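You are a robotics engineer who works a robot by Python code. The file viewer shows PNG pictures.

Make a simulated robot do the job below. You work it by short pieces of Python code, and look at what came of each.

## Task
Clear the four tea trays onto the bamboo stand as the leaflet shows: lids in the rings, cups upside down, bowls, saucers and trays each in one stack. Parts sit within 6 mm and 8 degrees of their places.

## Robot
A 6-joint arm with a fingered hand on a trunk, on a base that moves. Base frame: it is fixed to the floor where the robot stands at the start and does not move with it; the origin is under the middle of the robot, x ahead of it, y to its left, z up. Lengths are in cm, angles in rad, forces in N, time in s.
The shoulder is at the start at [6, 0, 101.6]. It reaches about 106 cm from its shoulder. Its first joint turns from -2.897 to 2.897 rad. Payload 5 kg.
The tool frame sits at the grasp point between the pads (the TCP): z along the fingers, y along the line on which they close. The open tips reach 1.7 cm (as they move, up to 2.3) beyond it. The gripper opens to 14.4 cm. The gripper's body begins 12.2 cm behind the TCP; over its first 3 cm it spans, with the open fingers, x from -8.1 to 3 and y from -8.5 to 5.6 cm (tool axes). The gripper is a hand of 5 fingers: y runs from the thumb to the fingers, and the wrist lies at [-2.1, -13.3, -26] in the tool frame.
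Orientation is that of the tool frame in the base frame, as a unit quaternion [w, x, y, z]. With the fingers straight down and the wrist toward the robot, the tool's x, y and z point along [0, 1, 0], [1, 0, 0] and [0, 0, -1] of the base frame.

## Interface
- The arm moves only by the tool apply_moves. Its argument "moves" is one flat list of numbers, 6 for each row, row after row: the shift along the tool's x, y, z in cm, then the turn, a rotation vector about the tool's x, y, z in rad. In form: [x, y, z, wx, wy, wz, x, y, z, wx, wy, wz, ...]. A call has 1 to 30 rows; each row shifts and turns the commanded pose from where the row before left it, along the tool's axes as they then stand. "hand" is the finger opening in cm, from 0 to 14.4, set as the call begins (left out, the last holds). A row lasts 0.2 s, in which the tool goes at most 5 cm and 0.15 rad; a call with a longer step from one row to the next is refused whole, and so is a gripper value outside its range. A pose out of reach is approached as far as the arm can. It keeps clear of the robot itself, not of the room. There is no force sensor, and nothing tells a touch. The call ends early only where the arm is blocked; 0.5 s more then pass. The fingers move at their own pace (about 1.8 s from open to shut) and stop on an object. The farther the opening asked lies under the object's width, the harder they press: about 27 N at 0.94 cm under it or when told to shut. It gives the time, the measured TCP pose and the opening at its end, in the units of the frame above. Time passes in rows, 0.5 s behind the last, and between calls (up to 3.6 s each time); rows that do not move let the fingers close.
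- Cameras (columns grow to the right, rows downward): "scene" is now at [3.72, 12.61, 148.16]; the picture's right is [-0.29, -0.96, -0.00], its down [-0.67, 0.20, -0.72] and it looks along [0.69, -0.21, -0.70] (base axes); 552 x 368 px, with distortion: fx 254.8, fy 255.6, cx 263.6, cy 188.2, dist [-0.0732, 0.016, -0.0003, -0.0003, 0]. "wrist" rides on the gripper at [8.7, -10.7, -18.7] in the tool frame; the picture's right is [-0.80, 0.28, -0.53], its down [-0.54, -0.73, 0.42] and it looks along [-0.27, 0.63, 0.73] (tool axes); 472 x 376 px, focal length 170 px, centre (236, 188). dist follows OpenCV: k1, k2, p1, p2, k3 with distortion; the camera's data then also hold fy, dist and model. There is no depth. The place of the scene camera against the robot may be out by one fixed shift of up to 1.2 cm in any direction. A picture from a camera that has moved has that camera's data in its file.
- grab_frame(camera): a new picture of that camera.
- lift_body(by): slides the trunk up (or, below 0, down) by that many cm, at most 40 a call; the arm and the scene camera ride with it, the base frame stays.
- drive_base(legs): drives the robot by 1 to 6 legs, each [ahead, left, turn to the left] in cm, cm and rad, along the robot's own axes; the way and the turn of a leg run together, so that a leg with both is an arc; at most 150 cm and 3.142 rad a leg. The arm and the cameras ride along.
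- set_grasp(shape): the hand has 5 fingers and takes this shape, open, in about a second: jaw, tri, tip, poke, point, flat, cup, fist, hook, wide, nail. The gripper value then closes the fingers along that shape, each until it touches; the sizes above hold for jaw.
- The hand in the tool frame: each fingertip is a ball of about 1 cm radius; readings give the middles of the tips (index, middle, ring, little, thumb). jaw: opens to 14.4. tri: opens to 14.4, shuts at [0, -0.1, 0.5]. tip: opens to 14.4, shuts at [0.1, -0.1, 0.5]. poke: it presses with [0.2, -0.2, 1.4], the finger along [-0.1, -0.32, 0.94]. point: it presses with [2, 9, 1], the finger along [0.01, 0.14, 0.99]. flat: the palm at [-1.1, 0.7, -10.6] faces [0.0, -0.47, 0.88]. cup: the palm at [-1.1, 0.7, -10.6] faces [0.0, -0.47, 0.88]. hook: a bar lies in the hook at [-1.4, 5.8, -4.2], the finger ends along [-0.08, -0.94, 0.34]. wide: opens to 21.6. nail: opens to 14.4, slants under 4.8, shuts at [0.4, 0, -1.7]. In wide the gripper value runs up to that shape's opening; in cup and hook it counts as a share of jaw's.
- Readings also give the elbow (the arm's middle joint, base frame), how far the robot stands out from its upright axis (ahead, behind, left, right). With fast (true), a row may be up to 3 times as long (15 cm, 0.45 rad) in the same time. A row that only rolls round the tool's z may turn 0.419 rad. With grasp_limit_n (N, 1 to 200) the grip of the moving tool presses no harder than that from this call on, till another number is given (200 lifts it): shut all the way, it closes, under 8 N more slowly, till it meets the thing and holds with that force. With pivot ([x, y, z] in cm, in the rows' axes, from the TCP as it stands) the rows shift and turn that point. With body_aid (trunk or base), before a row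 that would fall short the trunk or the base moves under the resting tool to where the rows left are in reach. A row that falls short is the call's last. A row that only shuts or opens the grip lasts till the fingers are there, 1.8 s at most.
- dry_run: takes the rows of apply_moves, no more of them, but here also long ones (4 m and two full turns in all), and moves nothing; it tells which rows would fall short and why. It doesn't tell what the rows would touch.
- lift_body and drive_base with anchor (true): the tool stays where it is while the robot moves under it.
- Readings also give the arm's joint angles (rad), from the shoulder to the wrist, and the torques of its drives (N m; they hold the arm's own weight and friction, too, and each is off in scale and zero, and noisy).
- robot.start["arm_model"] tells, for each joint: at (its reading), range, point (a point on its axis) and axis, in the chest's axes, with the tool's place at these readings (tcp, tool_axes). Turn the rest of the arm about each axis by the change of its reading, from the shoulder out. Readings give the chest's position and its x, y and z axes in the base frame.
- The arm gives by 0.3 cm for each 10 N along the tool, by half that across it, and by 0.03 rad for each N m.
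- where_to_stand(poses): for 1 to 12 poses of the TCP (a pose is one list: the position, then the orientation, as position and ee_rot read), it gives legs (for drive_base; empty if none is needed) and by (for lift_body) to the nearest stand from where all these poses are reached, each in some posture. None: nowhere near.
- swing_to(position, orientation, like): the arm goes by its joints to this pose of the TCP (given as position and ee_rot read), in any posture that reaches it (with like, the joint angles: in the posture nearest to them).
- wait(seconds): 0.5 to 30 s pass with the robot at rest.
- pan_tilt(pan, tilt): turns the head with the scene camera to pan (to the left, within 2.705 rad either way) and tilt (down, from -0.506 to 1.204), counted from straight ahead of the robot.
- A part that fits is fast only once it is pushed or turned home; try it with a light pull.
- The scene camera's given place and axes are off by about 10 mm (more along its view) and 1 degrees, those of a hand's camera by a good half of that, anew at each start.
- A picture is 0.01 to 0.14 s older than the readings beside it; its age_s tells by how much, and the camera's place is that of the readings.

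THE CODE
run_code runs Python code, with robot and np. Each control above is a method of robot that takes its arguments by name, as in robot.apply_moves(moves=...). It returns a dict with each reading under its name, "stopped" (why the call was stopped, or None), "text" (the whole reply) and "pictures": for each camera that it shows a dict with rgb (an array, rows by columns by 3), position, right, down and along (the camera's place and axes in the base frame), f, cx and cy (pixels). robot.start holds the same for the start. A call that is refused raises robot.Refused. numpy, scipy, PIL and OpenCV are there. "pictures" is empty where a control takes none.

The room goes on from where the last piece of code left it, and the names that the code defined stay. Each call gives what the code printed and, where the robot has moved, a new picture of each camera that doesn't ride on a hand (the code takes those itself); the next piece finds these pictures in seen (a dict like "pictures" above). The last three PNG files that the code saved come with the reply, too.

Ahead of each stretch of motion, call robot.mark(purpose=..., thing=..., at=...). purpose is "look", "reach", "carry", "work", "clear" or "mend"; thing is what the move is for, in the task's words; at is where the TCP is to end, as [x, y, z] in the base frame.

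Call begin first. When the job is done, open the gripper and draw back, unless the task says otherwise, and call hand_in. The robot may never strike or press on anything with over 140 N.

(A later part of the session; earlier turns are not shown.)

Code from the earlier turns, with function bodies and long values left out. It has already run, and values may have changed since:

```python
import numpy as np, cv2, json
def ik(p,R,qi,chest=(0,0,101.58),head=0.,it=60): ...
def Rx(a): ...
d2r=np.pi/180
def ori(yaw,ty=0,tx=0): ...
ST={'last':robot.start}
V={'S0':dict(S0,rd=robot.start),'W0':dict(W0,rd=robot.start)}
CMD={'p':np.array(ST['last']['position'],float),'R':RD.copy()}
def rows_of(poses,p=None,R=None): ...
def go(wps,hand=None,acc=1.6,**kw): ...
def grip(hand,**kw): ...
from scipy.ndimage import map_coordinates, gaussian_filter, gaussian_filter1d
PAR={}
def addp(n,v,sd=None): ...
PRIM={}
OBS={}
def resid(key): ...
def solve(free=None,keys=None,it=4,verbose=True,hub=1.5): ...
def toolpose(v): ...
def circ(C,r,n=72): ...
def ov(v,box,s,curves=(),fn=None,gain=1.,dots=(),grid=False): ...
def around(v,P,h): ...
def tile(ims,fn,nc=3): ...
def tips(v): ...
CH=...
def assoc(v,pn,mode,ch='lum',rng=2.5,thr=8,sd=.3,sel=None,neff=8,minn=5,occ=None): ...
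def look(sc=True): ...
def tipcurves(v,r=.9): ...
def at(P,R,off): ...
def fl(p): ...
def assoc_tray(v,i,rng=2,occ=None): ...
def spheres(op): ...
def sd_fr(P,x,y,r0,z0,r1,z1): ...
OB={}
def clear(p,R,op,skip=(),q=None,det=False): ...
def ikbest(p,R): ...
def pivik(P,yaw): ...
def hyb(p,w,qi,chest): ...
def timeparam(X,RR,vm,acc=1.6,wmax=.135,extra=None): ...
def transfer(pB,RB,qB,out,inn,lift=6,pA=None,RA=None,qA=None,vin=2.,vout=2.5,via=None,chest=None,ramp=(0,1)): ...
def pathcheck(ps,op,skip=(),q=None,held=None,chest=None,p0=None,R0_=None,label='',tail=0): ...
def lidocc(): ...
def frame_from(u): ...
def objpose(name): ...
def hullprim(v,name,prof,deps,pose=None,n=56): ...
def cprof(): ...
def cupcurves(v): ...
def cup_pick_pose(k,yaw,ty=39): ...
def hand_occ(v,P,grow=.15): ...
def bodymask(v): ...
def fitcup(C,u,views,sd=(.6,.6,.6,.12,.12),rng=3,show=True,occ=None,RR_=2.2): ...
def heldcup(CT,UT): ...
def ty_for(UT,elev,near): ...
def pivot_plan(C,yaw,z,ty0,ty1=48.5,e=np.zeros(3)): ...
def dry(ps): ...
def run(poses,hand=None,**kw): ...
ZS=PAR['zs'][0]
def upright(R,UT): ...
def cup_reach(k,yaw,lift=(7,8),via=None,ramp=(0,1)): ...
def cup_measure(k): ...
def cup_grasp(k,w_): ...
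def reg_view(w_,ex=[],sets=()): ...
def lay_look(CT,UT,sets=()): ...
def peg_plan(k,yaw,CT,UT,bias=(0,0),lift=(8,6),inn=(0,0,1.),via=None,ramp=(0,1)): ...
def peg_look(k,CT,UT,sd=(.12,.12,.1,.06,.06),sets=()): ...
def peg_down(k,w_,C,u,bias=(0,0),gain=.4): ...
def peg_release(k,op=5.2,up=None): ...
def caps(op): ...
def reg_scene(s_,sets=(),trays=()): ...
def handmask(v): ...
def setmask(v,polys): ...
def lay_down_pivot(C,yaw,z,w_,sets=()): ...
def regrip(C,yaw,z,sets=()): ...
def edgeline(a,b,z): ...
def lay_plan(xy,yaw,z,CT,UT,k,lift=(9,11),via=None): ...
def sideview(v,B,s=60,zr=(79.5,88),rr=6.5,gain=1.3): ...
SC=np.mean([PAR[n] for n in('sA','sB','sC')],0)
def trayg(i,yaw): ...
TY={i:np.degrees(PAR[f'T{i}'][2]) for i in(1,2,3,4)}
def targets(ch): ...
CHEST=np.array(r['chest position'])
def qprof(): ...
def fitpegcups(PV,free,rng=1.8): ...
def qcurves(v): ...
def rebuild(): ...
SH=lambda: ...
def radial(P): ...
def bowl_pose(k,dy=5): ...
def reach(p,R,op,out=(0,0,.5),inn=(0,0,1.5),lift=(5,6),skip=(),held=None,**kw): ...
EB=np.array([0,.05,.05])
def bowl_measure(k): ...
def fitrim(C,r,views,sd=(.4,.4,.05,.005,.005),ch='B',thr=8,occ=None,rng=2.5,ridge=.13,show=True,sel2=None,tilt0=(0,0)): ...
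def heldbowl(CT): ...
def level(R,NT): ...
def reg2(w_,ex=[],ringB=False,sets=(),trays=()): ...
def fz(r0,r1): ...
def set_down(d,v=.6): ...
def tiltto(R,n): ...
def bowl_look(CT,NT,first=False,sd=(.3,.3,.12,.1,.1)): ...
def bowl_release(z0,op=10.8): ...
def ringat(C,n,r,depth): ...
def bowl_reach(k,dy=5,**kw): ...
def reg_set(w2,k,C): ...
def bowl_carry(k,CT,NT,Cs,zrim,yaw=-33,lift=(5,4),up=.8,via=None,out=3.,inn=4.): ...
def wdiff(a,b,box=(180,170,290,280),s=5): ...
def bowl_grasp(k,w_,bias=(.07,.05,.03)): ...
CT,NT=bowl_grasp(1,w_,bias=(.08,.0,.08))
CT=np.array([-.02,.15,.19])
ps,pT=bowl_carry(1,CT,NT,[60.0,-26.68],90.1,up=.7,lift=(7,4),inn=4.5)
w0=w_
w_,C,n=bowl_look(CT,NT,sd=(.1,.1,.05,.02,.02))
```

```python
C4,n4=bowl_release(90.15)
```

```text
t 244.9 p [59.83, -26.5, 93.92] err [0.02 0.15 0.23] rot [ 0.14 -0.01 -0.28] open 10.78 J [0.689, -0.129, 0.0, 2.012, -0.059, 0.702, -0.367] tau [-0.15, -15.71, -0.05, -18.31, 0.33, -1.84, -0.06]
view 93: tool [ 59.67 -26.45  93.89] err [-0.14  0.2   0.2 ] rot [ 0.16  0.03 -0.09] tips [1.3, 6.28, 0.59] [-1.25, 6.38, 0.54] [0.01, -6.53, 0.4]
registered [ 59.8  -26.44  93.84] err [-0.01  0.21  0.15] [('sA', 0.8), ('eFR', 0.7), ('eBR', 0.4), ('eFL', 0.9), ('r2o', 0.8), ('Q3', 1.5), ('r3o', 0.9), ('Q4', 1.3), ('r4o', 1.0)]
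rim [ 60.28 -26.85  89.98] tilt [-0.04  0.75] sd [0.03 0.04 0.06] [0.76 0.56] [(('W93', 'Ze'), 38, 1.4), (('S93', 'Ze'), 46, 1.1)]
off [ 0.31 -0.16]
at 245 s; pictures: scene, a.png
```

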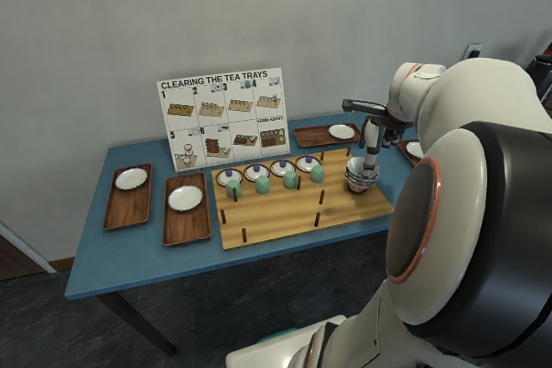

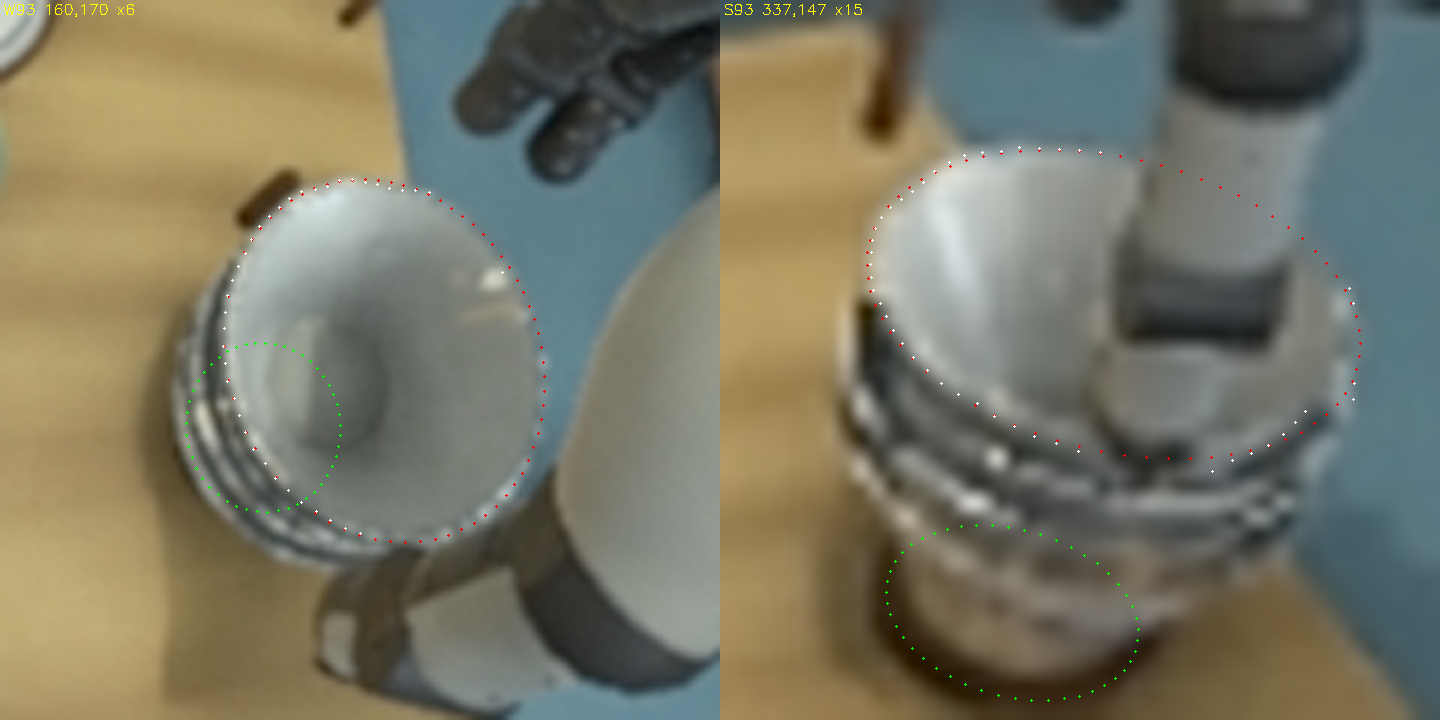

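```python
OB['stackB']=lambda P:np.minimum(sd_fr(P,60.1,-26.85,2.,ZS,4.9,86.45),sd_fr(P,60.15,-26.9,4.95,86.3,4.95,90.25))
print(list(OB.keys())); print({k:PAR[k] for k in PAR if k.startswith('B') or k.startswith('SA') or k in('sA','sB','sC','TR')}, SC)
for yaw in list(range(-120,61,6)):
    R=ori(yaw,0,-1); p=at([*SC,ZS+1.45],R,[0,.1,.25])
    print(yaw,clear(p,R,9.6,skip=['stand'],det=True),clear(p,R,11.,skip=['stand']))
```

```text
['table', 'stand', 'pA', 'pB', 'pC', 'pD', 'pE', 'pF', 'sA', 'sB', 'sC', 'lid1', 'tray1', 'sau1', 'lid2', 'tray2', 'sau2', 'lid3', 'tray3', 'sau3', 'lid4', 'tray4', 'sau4', 'rB', 'leaflet', 'wall', 'sideboard', 'pcup1', 'pcup2', 'pcup3', 'pcup4', 'stackB']
{'BR': array([ 79.96, -34.67]), 'BL': array([82.65, 16.04]), 'sA': array([ 76.21, -22.44]), 'sB': array([ 75.65, -32.66]), 'sC': array([ 67.01, -27.08]), 'BW': array([ 4.75, 86.48]), 'SA': array([ 5.25, 82.16]), 'B1': array([86.06, 42.48]), 'B2': array([71.61, 25.53]), 'B3': array([ 89.61, -38.01]), 'B4': array([ 69.57, -60.34]), 'TR': array([27.56, 13.35,  1.6 , 81.64])} [ 72.96 -27.4 ]
-120 [(-1.16, 'sA', 'thumbtip'), (0.1, 'lid4', 'thumbtip'), (0.14, 'stackB', 'little')] (-0.62, 'sA', 'thumbtip')
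-114 [(-0.6, 'sA', 'thumbtip'), (-0.09, 'lid4', 'thumbtip'), (0.04, 'stackB', 'little')] (-0.33, 'lid4', 'thumbtip')
-108 [(-0.16, 'lid4', 'thumbtip'), (-0.01, 'sA', 'thumbtip'), (0.08, 'stackB', 'little')] (-0.42, 'lid4', 'thumbtip')
-102 [(-0.18, 'lid4', 'thumbtip'), (0.27, 'stackB', 'little'), (0.6, 'sA', 'thumbtip')] (-0.44, 'lid4', 'thumbtip')
-96 [(-0.15, 'lid4', 'thumbtip'), (0.6, 'stackB', 'little'), (0.81, 'sB', 'indextip')] (-0.4, 'lid4', 'thumbtip')
-90 [(-0.05, 'lid4', 'thumbtip'), (0.19, 'sB', 'indextip'), (1.03, 'stackB', 'little')] (-0.29, 'lid4', 'thumbtip')
-84 [(-0.43, 'sB', 'indextip'), (0.18, 'lid4', 'thumbtip'), (1.2, 'stackB', 'little')] (-0.14, 'lid4', 'thumbtip')
-78 [(-1.04, 'sB', 'indextip'), (0.53, 'lid4', 'thumbtip'), (1.34, 'stackB', 'little')] (-0.6, 'sB', 'indextip')
-72 [(-1.05, 'sB', 'indextip'), (0.98, 'lid4', 'thumbtip'), (1.45, 'table', 'thumbtip')] (-0.73, 'sB', 'indextip')
-66 [(-0.44, 'sB', 'indextip'), (1.45, 'table', 'thumbtip'), (1.5, 'lid4', 'thumbtip')] (-0.31, 'sB', 'indextip')
-60 [(-0.42, 'sB', 'middletip'), (1.45, 'table', 'thumbtip'), (1.59, 'pcup4', 'thumbtip')] (-0.22, 'sB', 'middletip')
-54 [(-1.0, 'sB', 'middletip'), (1.45, 'table', 'thumbtip'), (1.82, 'pcup4', 'thumbtip')] (-0.65, 'sB', 'middletip')
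-48 [(-1.08, 'sB', 'middletip'), (1.45, 'table', 'thumbtip'), (2.19, 'pcup4', 'thumbtip')] (-0.59, 'sB', 'middletip')
-42 [(-0.47, 'sB', 'middletip'), (1.45, 'table', 'thumbtip'), (2.3, 'stackB', 'thumb')] (-0.11, 'sB', 'middletip')
-36 [(0.14, 'sB', 'middletip'), (1.45, 'table', 'thumbtip'), (1.69, 'stackB', 'thumb')] (0.48, 'sB', 'middletip')
-30 [(0.75, 'sB', 'middletip'), (1.12, 'stackB', 'thumb'), (1.18, 'sC', 'thumbtip')] (0.98, 'stackB', 'thumb')
-24 [(0.56, 'sC', 'thumbtip'), (0.61, 'stackB', 'thumb'), (1.35, 'sB', 'middletip')] (0.45, 'stackB', 'thumb')
-18 [(-0.05, 'sC', 'thumbtip'), (0.2, 'stackB', 'thumb'), (1.45, 'table', 'thumbtip')] (0.01, 'stackB', 'thumb')
-12 [(-0.64, 'sC', 'thumbtip'), (-0.11, 'stackB', 'thumb'), (1.45, 'table', 'thumbtip')] (-0.32, 'stackB', 'thumb')
-6 [(-1.19, 'sC', 'thumbtip'), (-0.29, 'stackB', 'thumb'), (1.45, 'table', 'thumbtip')] (-0.66, 'sC', 'thumbtip')
0 [(-1.19, 'sC', 'thumbtip'), (-0.33, 'stackB', 'thumb'), (1.45, 'table', 'thumbtip')] (-0.66, 'sC', 'thumbtip')
6 [(-0.63, 'sC', 'thumbtip'), (-0.23, 'stackB', 'thumb'), (1.45, 'table', 'thumbtip')] (-0.44, 'stackB', 'thumb')
12 [(-0.04, 'sC', 'thumbtip'), (0.01, 'stackB', 'thumb'), (1.45, 'table', 'thumbtip')] (-0.19, 'stackB', 'thumb')
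18 [(0.37, 'stackB', 'thumb'), (0.57, 'sC', 'thumbtip'), (1.37, 'sA', 'indextip')] (0.2, 'stackB', 'thumb')
24 [(0.77, 'sA', 'indextip'), (0.83, 'stackB', 'thumb'), (1.19, 'sC', 'thumbtip')] (0.68, 'stackB', 'thumb')
30 [(0.16, 'sA', 'indextip'), (1.36, 'stackB', 'thumb'), (1.45, 'table', 'thumbtip')] (0.47, 'sA', 'indextip')
36 [(-0.46, 'sA', 'indextip'), (1.17, 'lid4', 'indextip'), (1.45, 'table', 'thumbtip')] (-0.13, 'sA', 'indextip')
42 [(-1.08, 'sA', 'indextip'), (0.77, 'lid4', 'indextip'), (1.45, 'table', 'thumbtip')] (-0.64, 'sA', 'indextip')
48 [(-1.02, 'sA', 'indextip'), (0.46, 'lid4', 'indextip'), (1.45, 'table', 'thumbtip')] (-0.73, 'sA', 'indextip')
54 [(-0.4, 'sA', 'indextip'), (0.27, 'lid4', 'indextip'), (1.45, 'table', 'thumbtip')] (-0.29, 'sA', 'indextip')
60 [(-0.46, 'sA', 'middletip'), (0.17, 'lid4', 'indextip'), (1.45, 'table', 'thumbtip')] (-0.26, 'sA', 'middletip')
at 245 s; pictures: none, as the robot has not moved
```

```python
for k in (3,4,2,1):
    rad=radial(PAR[f'B{k}']); print('saucer',k,'radial',round(rad,1),'tray yaw',TY[k])
    for yaw in np.arange(-60,61,10)+round(rad/5)*5:
        R=ori(yaw,0,-1); p=at([*PAR[f'B{k}'],82.14],R,[0,.1,.25])
        try: q=ikbest(p,R); _,e=ik(p,R,q,CHEST)
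        except Exception as ex: q=None
        print('  ',yaw,clear(p,R,11.,skip=[f'sau{k}'],det=True)[:2],None if q is None else (q.round(2),round(e,2)))
```

```text
saucer 3 radial -30.2 tray yaw -96.77047680748052
   -90 [(0.17, 'tray3', 'thumbtip'), (0.7, 'table', 'thumbtip')] None
   -80 [(0.17, 'tray3', 'thumbtip'), (0.7, 'table', 'thumbtip')] (array([ 0.4 ,  1.09,  0.  ,  0.52, -0.99,  1.42,  0.72]), np.float64(0.0))
   -70 [(0.17, 'tray3', 'thumbtip'), (0.7, 'table', 'thumbtip')] (array([ 0.43,  0.98,  0.  ,  0.72, -0.87,  1.19,  0.66]), np.float64(0.0))
   -60 [(0.17, 'tray3', 'thumbtip'), (0.7, 'table', 'thumbtip')] (array([ 0.46,  0.91,  0.  ,  0.84, -0.74,  1.02,  0.53]), np.float64(0.0))
   -50 [(-0.23, 'tray3', 'indextip'), (0.7, 'table', 'thumbtip')] (array([ 0.49,  0.88,  0.  ,  0.9 , -0.57,  0.89,  0.32]), np.float64(0.0))
   -40 [(-0.78, 'tray3', 'thumbtip'), (0.7, 'table', 'thumbtip')] (array([ 0.52,  0.86,  0.  ,  0.92, -0.38,  0.82,  0.05]), np.float64(0.0))
   -30 [(-0.98, 'tray3', 'thumbtip'), (0.7, 'table', 'thumbtip')] (array([ 0.56,  0.87,  0.  ,  0.91, -0.18,  0.81, -0.26]), np.float64(0.0))
   -20 [(-0.98, 'tray3', 'thumbtip'), (0.7, 'table', 'thumbtip')] (array([ 0.59,  0.9 ,  0.  ,  0.85, -0.01,  0.87, -0.58]), np.float64(0.0))
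   -10 [(-0.95, 'tray3', 'thumbtip'), (0.7, 'table', 'thumbtip')] (array([ 0.62,  0.96,  0.  ,  0.75,  0.1 ,  0.99, -0.87]), np.float64(0.0))
   0 [(-0.97, 'tray3', 'thumbtip'), (0.7, 'table', 'thumbtip')] (array([ 0.65,  1.06,  0.  ,  0.58,  0.14,  1.17, -1.12]), np.float64(0.0))
   10 [(-0.98, 'tray3', 'thumbtip'), (0.7, 'table', 'thumbtip')] None
   20 [(-0.98, 'tray3', 'thumbtip'), (0.7, 'table', 'thumbtip')] None
   30 [(-0.64, 'tray3', 'middletip'), (0.7, 'table', 'thumbtip')] None
saucer 4 radial -50.8 tray yaw -11.137824346871566
   -110 [(-0.98, 'tray4', 'thumbtip'), (0.7, 'table', 'thumbtip')] None
   -100 [(-0.98, 'tray4', 'thumbtip'), (0.7, 'table', 'thumbtip')] (array([ 0.76,  1.03,  0.  ,  0.64, -0.98,  1.35,  0.76]), np.float64(0.0))
   -90 [(-0.98, 'tray4', 'thumbtip'), (0.7, 'table', 'thumbtip')] (array([ 0.79,  0.93,  0.  ,  0.8 , -0.86,  1.15,  0.69]), np.float64(0.0))
   -80 [(-0.98, 'tray4', 'thumbtip'), (0.7, 'table', 'thumbtip')] (array([ 0.82,  0.88,  0.  ,  0.9 , -0.73,  0.98,  0.54]), np.float64(0.0))
   -70 [(-0.75, 'tray4', 'middletip'), (0.7, 'table', 'thumbtip')] (array([ 0.85,  0.84,  0.  ,  0.96, -0.56,  0.86,  0.33]), np.float64(0.0))
   -60 [(-0.59, 'tray4', 'middletip'), (0.7, 'table', 'thumbtip')] (array([ 0.88,  0.83,  0.  ,  0.98, -0.37,  0.79,  0.05]), np.float64(0.0))
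   -50 [(0.04, 'tray4', 'middletip'), (0.7, 'table', 'thumbtip')] (array([ 0.92,  0.84,  0.  ,  0.96, -0.16,  0.79, -0.28]), np.float64(0.0))
   -40 [(0.05, 'tray4', 'indextip'), (0.7, 'table', 'thumbtip')] (array([ 0.95,  0.87,  0.  ,  0.91,  0.01,  0.85, -0.6 ]), np.float64(0.0))
   -30 [(-0.19, 'tray4', 'indextip'), (0.7, 'table', 'thumbtip')] (array([ 0.98,  0.93,  0.  ,  0.81,  0.12,  0.96, -0.89]), np.float64(0.0))
   -20 [(-0.25, 'tray4', 'indextip'), (0.7, 'table', 'thumbtip')] (array([ 1.01,  1.01,  0.  ,  0.66,  0.16,  1.14, -1.14]), np.float64(0.0))
   -10 [(-0.22, 'tray4', 'middletip'), (0.7, 'table', 'thumbtip')] (array([ 1.03,  1.22,  0.  ,  0.29,  0.11,  1.43, -1.34]), np.float64(0.0))
   0 [(-0.32, 'tray4', 'middletip'), (0.7, 'table', 'thumbtip')] None
   10 [(-0.23, 'tray4', 'middletip'), (0.7, 'table', 'thumbtip')] None
saucer 2 radial 21.0 tray yaw -3.719547025804276
   -40 [(0.17, 'tray2', 'thumbtip'), (0.7, 'table', 'thumbtip')] (array([-0.58,  0.3 ,  0.  ,  1.81, -1.1 ,  1.16,  1.4 ]), np.float64(0.0))
   -30 [(0.17, 'tray2', 'thumbtip'), (0.7, 'table', 'thumbtip')] (array([-0.56,  0.25,  0.  ,  1.88, -1.07,  0.99,  1.32]), np.float64(0.0))
   -20 [(0.17, 'tray2', 'thumbtip'), (0.7, 'table', 'thumbtip')] (array([-0.53,  0.2 ,  0.  ,  1.94, -1.02,  0.83,  1.21]), np.float64(0.0))
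   -10 [(0.17, 'tray2', 'thumbtip'), (0.7, 'table', 'thumbtip')] (array([-0.48,  0.17,  0.  ,  1.98, -0.94,  0.67,  1.05]), np.float64(0.0))
   0 [(0.17, 'tray2', 'thumbtip'), (0.7, 'table', 'thumbtip')] (array([-0.43,  0.14,  0.  ,  2.01, -0.77,  0.52,  0.81]), np.float64(0.0))
   10 [(0.17, 'tray2', 'thumbtip'), (0.7, 'table', 'thumbtip')] (array([-0.38,  0.13,  0.  ,  2.03, -0.47,  0.41,  0.41]), np.float64(0.0))
   20 [(0.17, 'tray2', 'thumbtip'), (0.7, 'table', 'thumbtip')] (array([-0.33,  0.14,  0.  ,  2.02, -0.05,  0.37, -0.16]), np.float64(0.0))
   30 [(0.17, 'tray2', 'thumbtip'), (0.7, 'table', 'thumbtip')] (array([-0.27,  0.15,  0.  ,  2.  ,  0.32,  0.43, -0.71]), np.float64(0.0))
   40 [(-0.1, 'tray2', 'indextip'), (0.7, 'table', 'thumbtip')] (array([-0.23,  0.18,  0.  ,  1.96,  0.51,  0.55, -1.12]), np.float64(0.0))
   50 [(-0.62, 'tray2', 'indextip'), (0.7, 'table', 'thumbtip')] (array([-0.19,  0.22,  0.  ,  1.91,  0.58,  0.7 , -1.41]), np.float64(0.0))
   60 [(-0.98, 'tray2', 'thumbtip'), (0.7, 'table', 'thumbtip')] (array([-0.16,  0.27,  0.  ,  1.84,  0.57,  0.86, -1.64]), np.float64(0.0))
   70 [(-0.98, 'tray2', 'thumbtip'), (0.7, 'table', 'thumbtip')] (array([-0.14,  0.33,  0.  ,  1.76,  0.52,  1.02, -1.83]), np.float64(0.0))
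   80 [(-0.98, 'tray2', 'thumbtip'), (0.7, 'table', 'thumbtip')] (array([-0.13,  0.39,  0.  ,  1.68,  0.45,  1.18, -2.  ]), np.float64(0.0))
saucer 1 radial 28.8 tray yaw -1.6814044812279394
   -30 [(0.07, 'tray1', 'indextip'), (0.7, 'table', 'thumbtip')] (array([-0.65,  0.89,  0.  ,  0.88, -1.06,  1.39,  0.98]), np.float64(0.0))
   -20 [(-0.17, 'tray1', 'indextip'), (0.7, 'table', 'thumbtip')] (array([-0.63,  0.81,  0.  ,  1.02, -0.97,  1.19,  0.92]), np.float64(0.0))
   -10 [(-0.22, 'tray1', 'indextip'), (0.7, 'table', 'thumbtip')] (array([-0.61,  0.75,  0.  ,  1.12, -0.88,  1.01,  0.81]), np.float64(0.0))
   0 [(-0.2, 'tray1', 'middletip'), (0.7, 'table', 'thumbtip')] (array([-0.57,  0.71,  0.  ,  1.19, -0.75,  0.86,  0.65]), np.float64(0.0))
   10 [(-0.29, 'tray1', 'middletip'), (0.7, 'table', 'thumbtip')] (array([-0.54,  0.68,  0.  ,  1.23, -0.57,  0.74,  0.41]), np.float64(0.0))
   20 [(-0.19, 'tray1', 'middletip'), (0.7, 'table', 'thumbtip')] (array([-0.5 ,  0.67,  0.  ,  1.24, -0.34,  0.67,  0.09]), np.float64(0.0))
   30 [(0.11, 'tray1', 'middletip'), (0.7, 'table', 'thumbtip')] (array([-0.46,  0.68,  0.  ,  1.23, -0.1 ,  0.66, -0.27]), np.float64(0.0))
   40 [(0.17, 'tray1', 'thumbtip'), (0.7, 'table', 'thumbtip')] (array([-0.43,  0.71,  0.  ,  1.19,  0.1 ,  0.72, -0.63]), np.float64(0.0))
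   50 [(-0.53, 'tray1', 'thumbtip'), (0.7, 'table', 'thumbtip')] (array([-0.4 ,  0.75,  0.  ,  1.12,  0.22,  0.84, -0.95]), np.float64(0.0))
   60 [(-0.98, 'tray1', 'thumbtip'), (0.7, 'table', 'thumbtip')] (array([-0.37,  0.81,  0.  ,  1.02,  0.28,  0.99, -1.21]), np.float64(0.0))
   70 [(-0.98, 'tray1', 'thumbtip'), (0.7, 'table', 'thumbtip')] (array([-0.35,  0.89,  0.  ,  0.88,  0.28,  1.17, -1.43]), np.float64(0.0))
   80 [(-0.92, 'tray1', 'thumbtip'), (0.7, 'table', 'thumbtip')] (array([-0.33,  1.  ,  0.  ,  0.68,  0.23,  1.39, -1.62]), np.float64(0.0))
   90 [(-0.87, 'tray1', 'thumbtip'), (0.7, 'table', 'thumbtip')] None
at 245 s; pictures: none, as the robot has not moved
```

```python
RSA,ZSA=5.25,82.14; SYAW={3:-60,4:-45,2:18,1:36}; CS0=np.array([-.02,.1,.2]); TXS=-1.3
def sau_pose(k):
    R=ori(SYAW[k],0,TXS); return at([*PAR[f'B{k}'],ZSA],R,CS0),R
def sau_reach(k,up=2.6,op=11.2,**kw):
    p,R=sau_pose(k); print('end',clear(p,R,op,skip=[f'sau{k}'],det=True))
    robot.mark(purpose='reach',thing=f'saucer on tray {k}',at=fl(p))
    return reach(p+[0,0,up]-EB,R,op,**kw)
def reg_tray(w_,k,ex=None):
    ex=[(*PAR[f'B{k}'],5.6,81.5,82.3)] if ex is None else ex
    for it in range(2):
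        assoc_tray(w_,k,2.5,occ=ex); solve(free=['v'+w_],it=2,verbose=False)
    p_,R_=toolpose(w_); print('tool err',p_-CMD['p'],[(kk[1],len(OBS[kk]['idx']),round(float(np.sqrt(np.mean(resid(kk)**2))),1)) for kk in OBS if kk[0]==w_]); return p_,R_
def sau_show(w_,s_,C,k=None,fn='a.png'):
    cv=[PRIM['Ze'][1](0)]+([PRIM[f'tr{k}'][1](0)] if k else [])
    ims=[ov(w_,around(w_,C,72),5,cv+tipcurves(w_),gain=1.3,dots=ST['dots'].get(w_,[]))]
    if s_ in V: ims.append(ov(s_,around(s_,C,30),12,cv+tipcurves(s_),gain=1.2))
    tile(ims,fn)
def sau_measure(k):
    w_,s_=look(); reg_tray(w_,k)
    C,n=fitrim([*PAR[f'B{k}'],ZSA],RSA,[w_],sd=(.4,.4,.1,.01,.01),ridge=None); sau_show(w_,s_,C,k); return w_,C
ps=sau_reach(3,out=(0,0,.5),inn=(0,0,1.5),lift=(2,6))
print(np.array([p for p,R in ps]).round(1)); print(robot.dry_run(moves=rows_of(ps))['text'])
```

```text
end [(0.08, 'tray3', 'thumbtip'), (0.61, 'table', 'thumbtip'), (4.79, 'stand', 'thumbtip')]
 rows 11 ik 0.0 dq [0.04 0.14 0.18 0.08 0.05 0.1 ] J4max 2.01 J6 0.7 1.09 J7 -0.37 0.49 
    clear [(1.64, 'sau3', 'thumbtip', 10), (2.69, 'stackB', 'thumbtip', 3), (5.67, 'sB', 'thumbtip', 6)] held 
[[ 60.2 -26.8  94.5]
 [ 62.5 -27.7  94.7]
 [ 66.3 -29.1  94.5]
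 [ 70.3 -30.6  94. ]
 [ 74.3 -32.2  93.4]
 [ 78.3 -33.7  92.5]
 [ 82.3 -35.2  91.4]
 [ 86.1 -36.6  89.9]
 [ 89.  -37.7  87.9]
 [ 89.6 -38.   85.8]
 [ 89.6 -38.   84.9]]
every row is in reach
fingertips at the last pose, as now bent (base frame): [[93.9, -42.8, 84.5], [91.8, -44.1, 84.5], [86.0, -38.7, 92.7], [84.5, -39.3, 93.7], [86.4, -32.3, 84.4]]
at 245 s; pictures: scene
```

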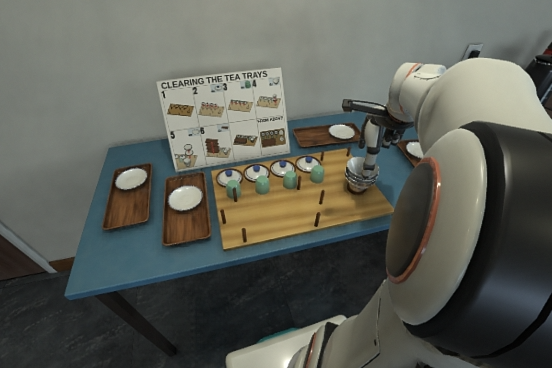

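```python
run(ps,hand=11.2); w_,C=sau_measure(3)
```

```text
t 248.2 p [89.65, -37.98, 84.92] err [ 0.07 -0.02  0.03] rot [-0.09 -0.15  0.27] open 11.25 J [0.454, 0.892, 0.0, 0.808, -0.74, 1.063, 0.487] tau [0.08, -36.8, -0.12, -18.44, -1.39, -1.77, -0.09]
view 94: tool [ 89.45 -37.96  84.89] err [-0.12  0.    0.  ] rot [-0.17 -0.07  0.23] tips [1.38, 6.59, 0.61] [-1.23, 6.58, 0.54] [-0.02, -6.72, 0.43]
tool err [0.05 0.09 0.09] [('tr3', 44, 0.5)]
rim [ 89.64 -38.12  82.1 ] tilt [0.03 0.61] sd [0.03 0.05 0.08] [0.39 0.47] [(('W94', 'Ze'), 46, 1.9)]
at 248 s; pictures: scene, a.png
```

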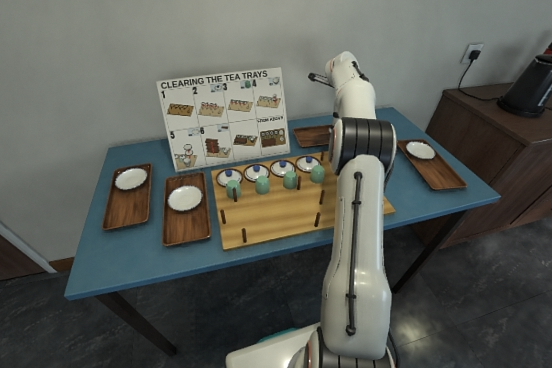

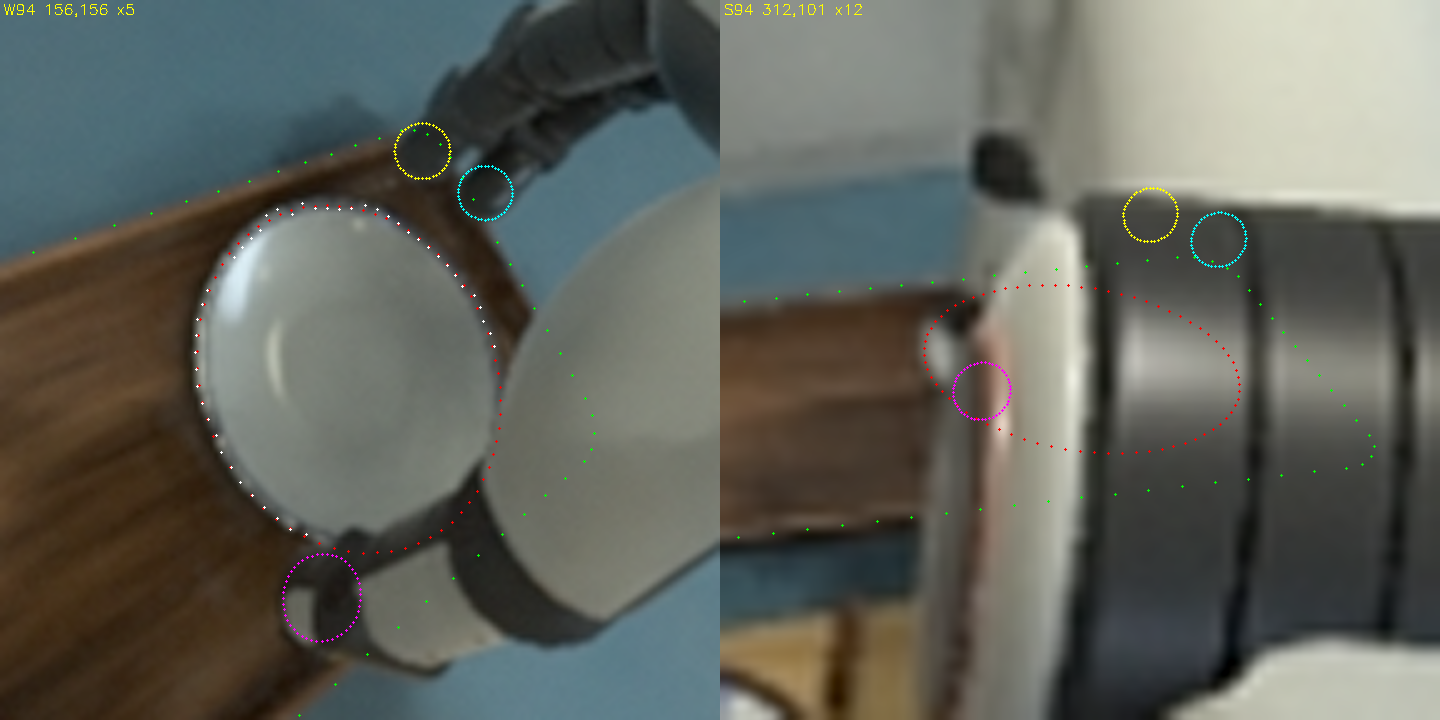

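```python
ov(w_,around(w_,C,42),14,[circ(C,5.25,36),circ(C,5.5,36)],'a.png',gain=1.5)
```

```text
at 248 s; pictures: a.png
```

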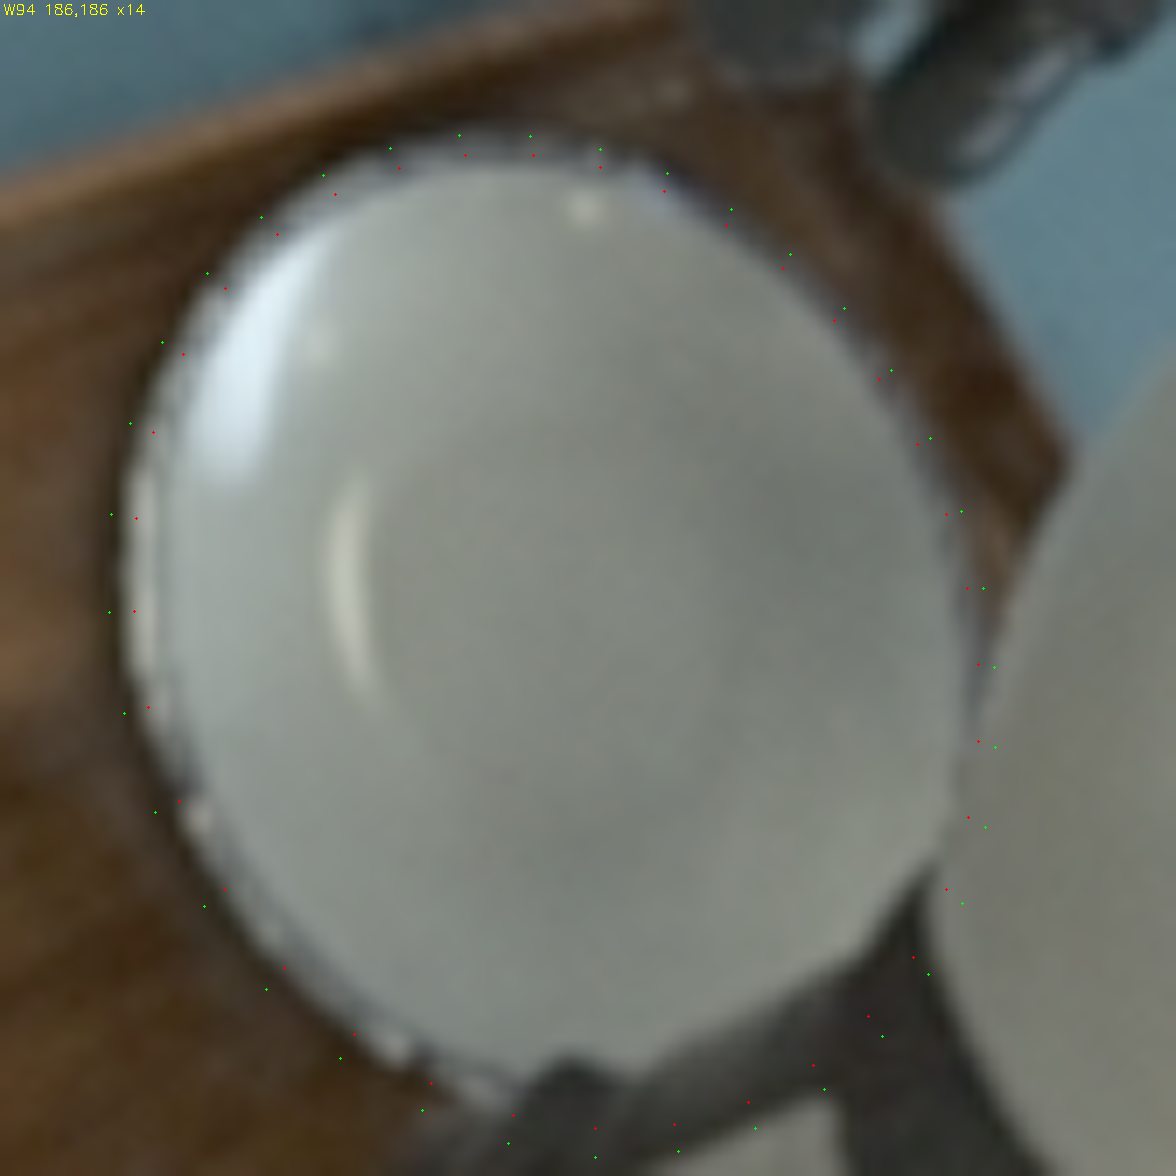

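```python
print(list(CH.keys()))
im=V[w_]['rgb']; print(im[226,190:202].tolist()); print(im[191:202,222].tolist()); print(im[215,246:256].tolist())
CH['Bc']=lambda a:np.minimum(gaussian_filter(a[...,2],.3),85)
def fitrimR(C,r,views,ch='Bc',sd=(.4,.4,.3),thr=6,occ=None,sdr=.3):
    addp('Y',[*C,r],[*sd,sdr]); PRIM['Ye']=(['Y'],lambda c:circ(PAR['Y'][:3],PAR['Y'][3],72),'loop')
    for it in range(3):
        keys=[]
        for v in views:
            if v[0]=='W': V[v]['mask']=bodymask(v)
            if assoc(v,'Ye','down',ch,2.5 if it==0 else 1.5,thr=thr,neff=24,occ=None if occ is None else occ.get(v),sel=lambda c,P:~hand_occ(v,P,.25))>=5: keys.append((v,'Ye'))
            V[v].pop('mask',None)
        SD=solve(free=['Y'],keys=keys,it=2,verbose=False)
    print(PAR['Y'],SD['Y'],[(k,len(OBS[k]['idx']),round(float(np.sqrt(np.mean(resid(k)**2))),1)) for k in keys])
    ST['dots']={v:np.concatenate([OBS[k]['m'] for k in keys if k[0]==v]+[np.zeros((0,2))]) for v in views}
    for k in [k for k in OBS if k[1][0]=='Y']: del OBS[k]
    return PAR['Y'].copy()
for vs in (['W94'],['W94','W93','W87']):
    Y=fitrimR([89.64,-38.12,82.12],5.38,vs,sd=(.4,.4,.05 if len(vs)==1 else .3))
tile([ov(v,around(v,Y[:3],h),s,[PRIM['Ye'][1](0),PRIM['tr3'][1](0)],gain=1.4,dots=ST['dots'][v]) for v,h,s in (('W94',42,8),('W93',21,16),('W87',21,16))],'a.png',2)
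```

```text
['lum', 'yel', 'blue', 'green', 'G', 'B', 'R', 'gr', 'cup']
[[48, 35, 23], [44, 32, 21], [35, 26, 16], [26, 20, 12], [41, 38, 31], [91, 93, 86], [122, 129, 122], [107, 116, 111], [120, 130, 126], [127, 137, 133], [126, 137, 131], [126, 137, 131]]
[[22, 13, 6], [22, 15, 9], [22, 15, 11], [24, 19, 16], [31, 30, 28], [43, 46, 46], [61, 66, 65], [97, 104, 101], [103, 110, 104], [101, 108, 101], [104, 110, 103]]
[[83, 88, 81], [85, 89, 83], [81, 85, 80], [68, 70, 68], [57, 56, 54], [45, 41, 37], [34, 26, 19], [28, 18, 9], [25, 15, 6], [24, 14, 6]]
[ 89.78 -38.11  82.12   5.25] [0.03 0.04 0.05 0.02] [(('W94', 'Ye'), 46, 1.2)]
[ 89.52 -37.93  82.37   5.45] [0.03 0.03 0.04 0.01] [(('W94', 'Ye'), 36, 2.4), (('W93', 'Ye'), 62, 1.0), (('W87', 'Ye'), 62, 1.0)]
at 248 s; pictures: a.png
```

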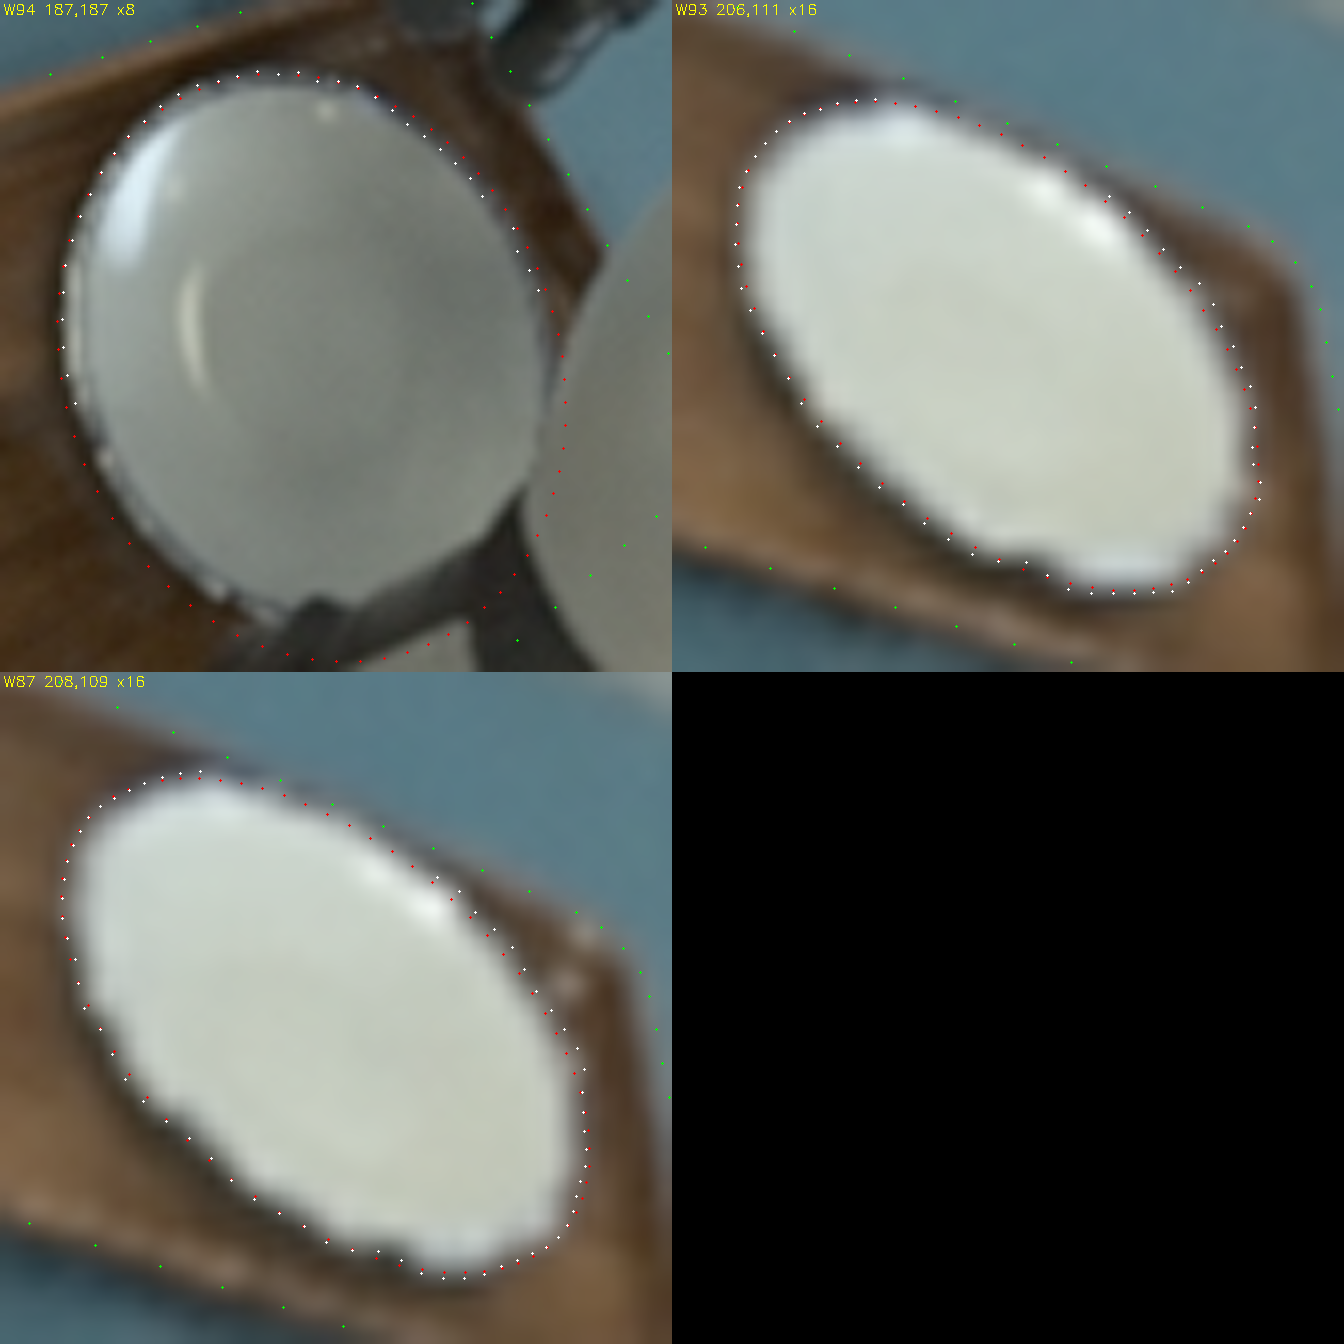

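```python
def partclear(p,R,op,key):
    S,N=spheres(op); P=S[:,:3]@R.T+p; d=OB[key](P)-S[:,3]; N=np.array(N)
    return {n:round(float(d[N==n].min()),2) for n in('indextip','middletip','thumbtip')}
def sau_down(k,w_,C,bias=(.07,.03,.06)):
    p_,R_=toolpose(w_); e=np.array(bias)+.3*(p_-CMD['p']-bias); tg=at(C,R_,CS0); d=tg-e-CMD['p']
    print(partclear(tg,R_,11.2,f'tray{k}'))
    go([(CMD['p']+d*[1,1,.5],None,1,1.2),(CMD['p']+d,None,0,.8)])
    w2,s2=look(); p_,R_=reg_tray(w2,k); C2,n=fitrim(C,5.3,[w2],sd=(.15,.15,.03,.005,.005),ridge=None,ch='Bc',thr=6)
    print('left to go',at(C2,R_,CS0)-p_,'tips z',tips(w2)[[0,1,4],2]); sau_show(w2,s2,C2,k); return w2,C2
w_,C=sau_down(3,w_,np.array([89.72,-38.1,82.14]))
```

```text
{'indextip': 0.23, 'middletip': 0.41, 'thumbtip': 0.06}
t 249.4 p [89.55, -38.19, 82.55] err [-0.07 -0.14  0.28] rot [-0.3  -0.21  0.02] open 11.25 J [0.456, 0.906, 0.0, 0.846, -0.744, 1.005, 0.538] tau [-0.38, -36.72, 0.07, -17.47, -1.21, -1.91, -0.03]
view 95: tool [ 89.61 -38.18  82.44] err [-0.01 -0.13  0.17] rot [-0.36 -0.2   0.19] tips [1.22, 6.45, 0.67] [-1.23, 6.58, 0.54] [-0.02, -6.72, 0.43]
tool err [ 0.1  -0.02  0.23] [('tr3', 32, 0.4)]
rim [ 89.75 -38.18  82.13] tilt [ 0.22 -0.04] sd [0.02 0.03 0.03] [0.24 0.27] [(('W95', 'Ze'), 43, 1.2)]
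left to go [-0.01 -0.01 -0.16] tips z [82.02 82.15 81.87]
at 249 s; pictures: scene, a.png
```

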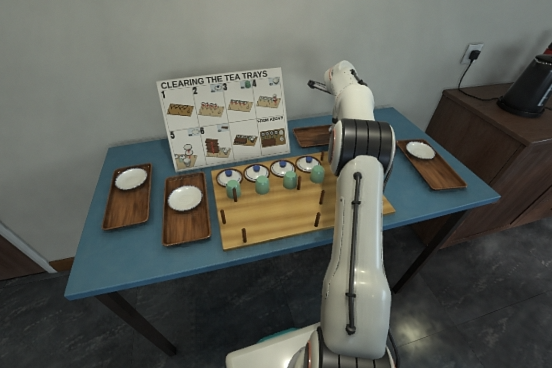

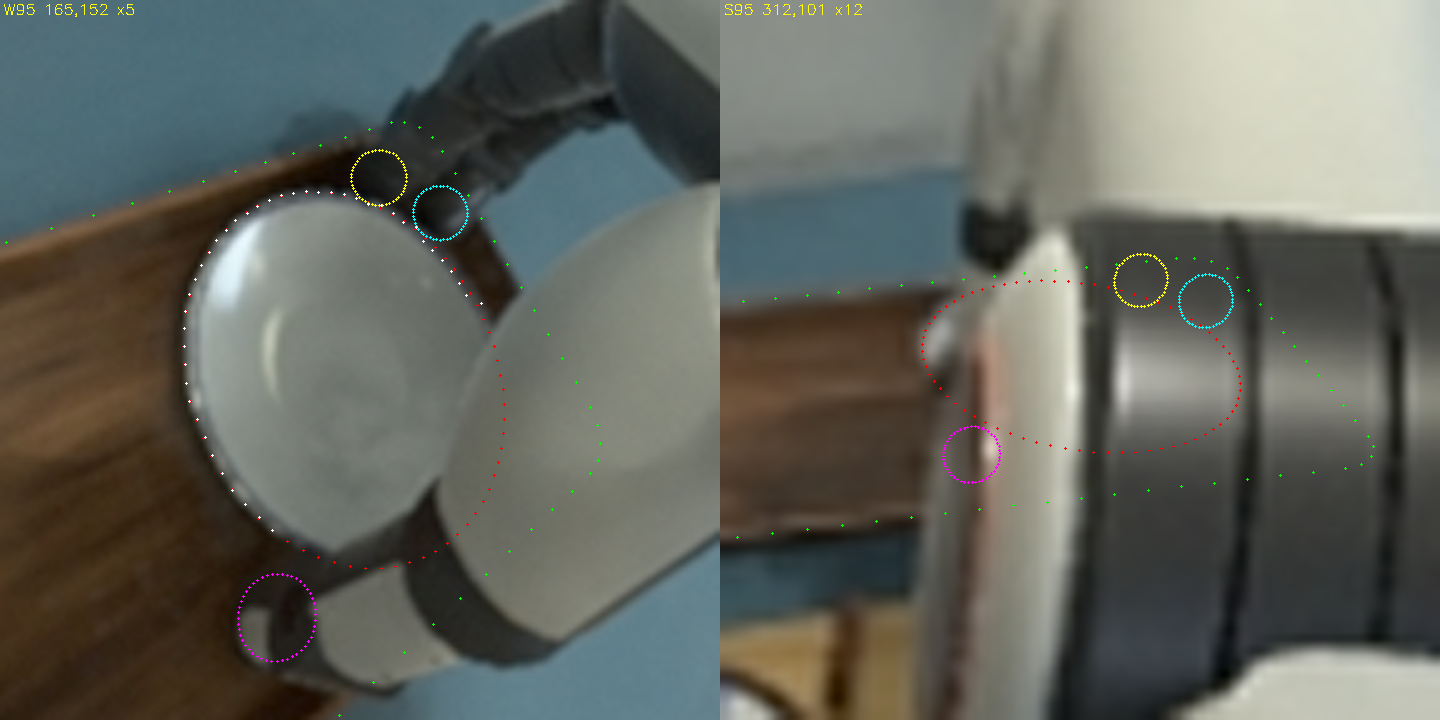

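```python
go([(CMD['p']+[0,0,-.15],CMD['R']@Rx(.5*d2r),0,.8)])
def sau_grip(k,C,op=8.9):
    r=grip(op,grasp_limit_n=5)
    w2,s2=look(); p_,R_=reg_tray(w2,k); C2,n=fitrim(C,5.3,[w2],sd=(.25,.25,.05,.03,.03),ridge=None,ch='Bc',thr=6)
    CT,NT=R_.T@(C2-p_),R_.T@n; print('in tool',CT,NT,'tips z',tips(w2)[[0,1,4],2]); sau_show(w2,s2,C2,k); return w2,CT,NT
w0=w_; w_,CT,NT=sau_grip(3,C)
tile(wdiff(w0,w_,(165,160,295,290),4),'b.png')
```

```text
t 250.0 p [89.6, -38.06, 82.35] err [-0.02 -0.01  0.23] rot [-0.05  0.08 -0.09] open 11.08 J [0.456, 0.916, 0.0, 0.827, -0.735, 1.025, 0.52] tau [0.38, -35.78, 0.0, -17.25, -1.04, -1.91, -0.06]
t 250.7 p [89.61, -38.05, 82.33] err [-0.01 -0.    0.21] rot [-0.02 -0.03  0.02] open 9.66 J [0.457, 0.922, 0.0, 0.819, -0.73, 1.03, 0.51] tau [0.67, -35.79, -0.02, -17.28, -1.15, -1.46, -0.21]
view 96: tool [ 89.59 -38.05  82.25] err [-0.03 -0.    0.13] rot [0.11 0.06 0.15] tips [1.2, 5.77, 0.55] [-1.21, 5.66, 0.5] [0.05, -5.97, 0.39]
tool err [0.12 0.09 0.19] [('tr3', 40, 0.4)]
rim [ 89.74 -38.17  82.13] tilt [-0.6   0.39] sd [0.02 0.04 0.05] [0.59 0.81] [(('W96', 'Ze'), 33, 1.2)]
in tool [-0.1   0.18  0.18] [ 0.01  0.01 -1.  ] tips z [81.83 81.88 81.85]
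at 251 s; pictures: scene, a.png, b.png
```

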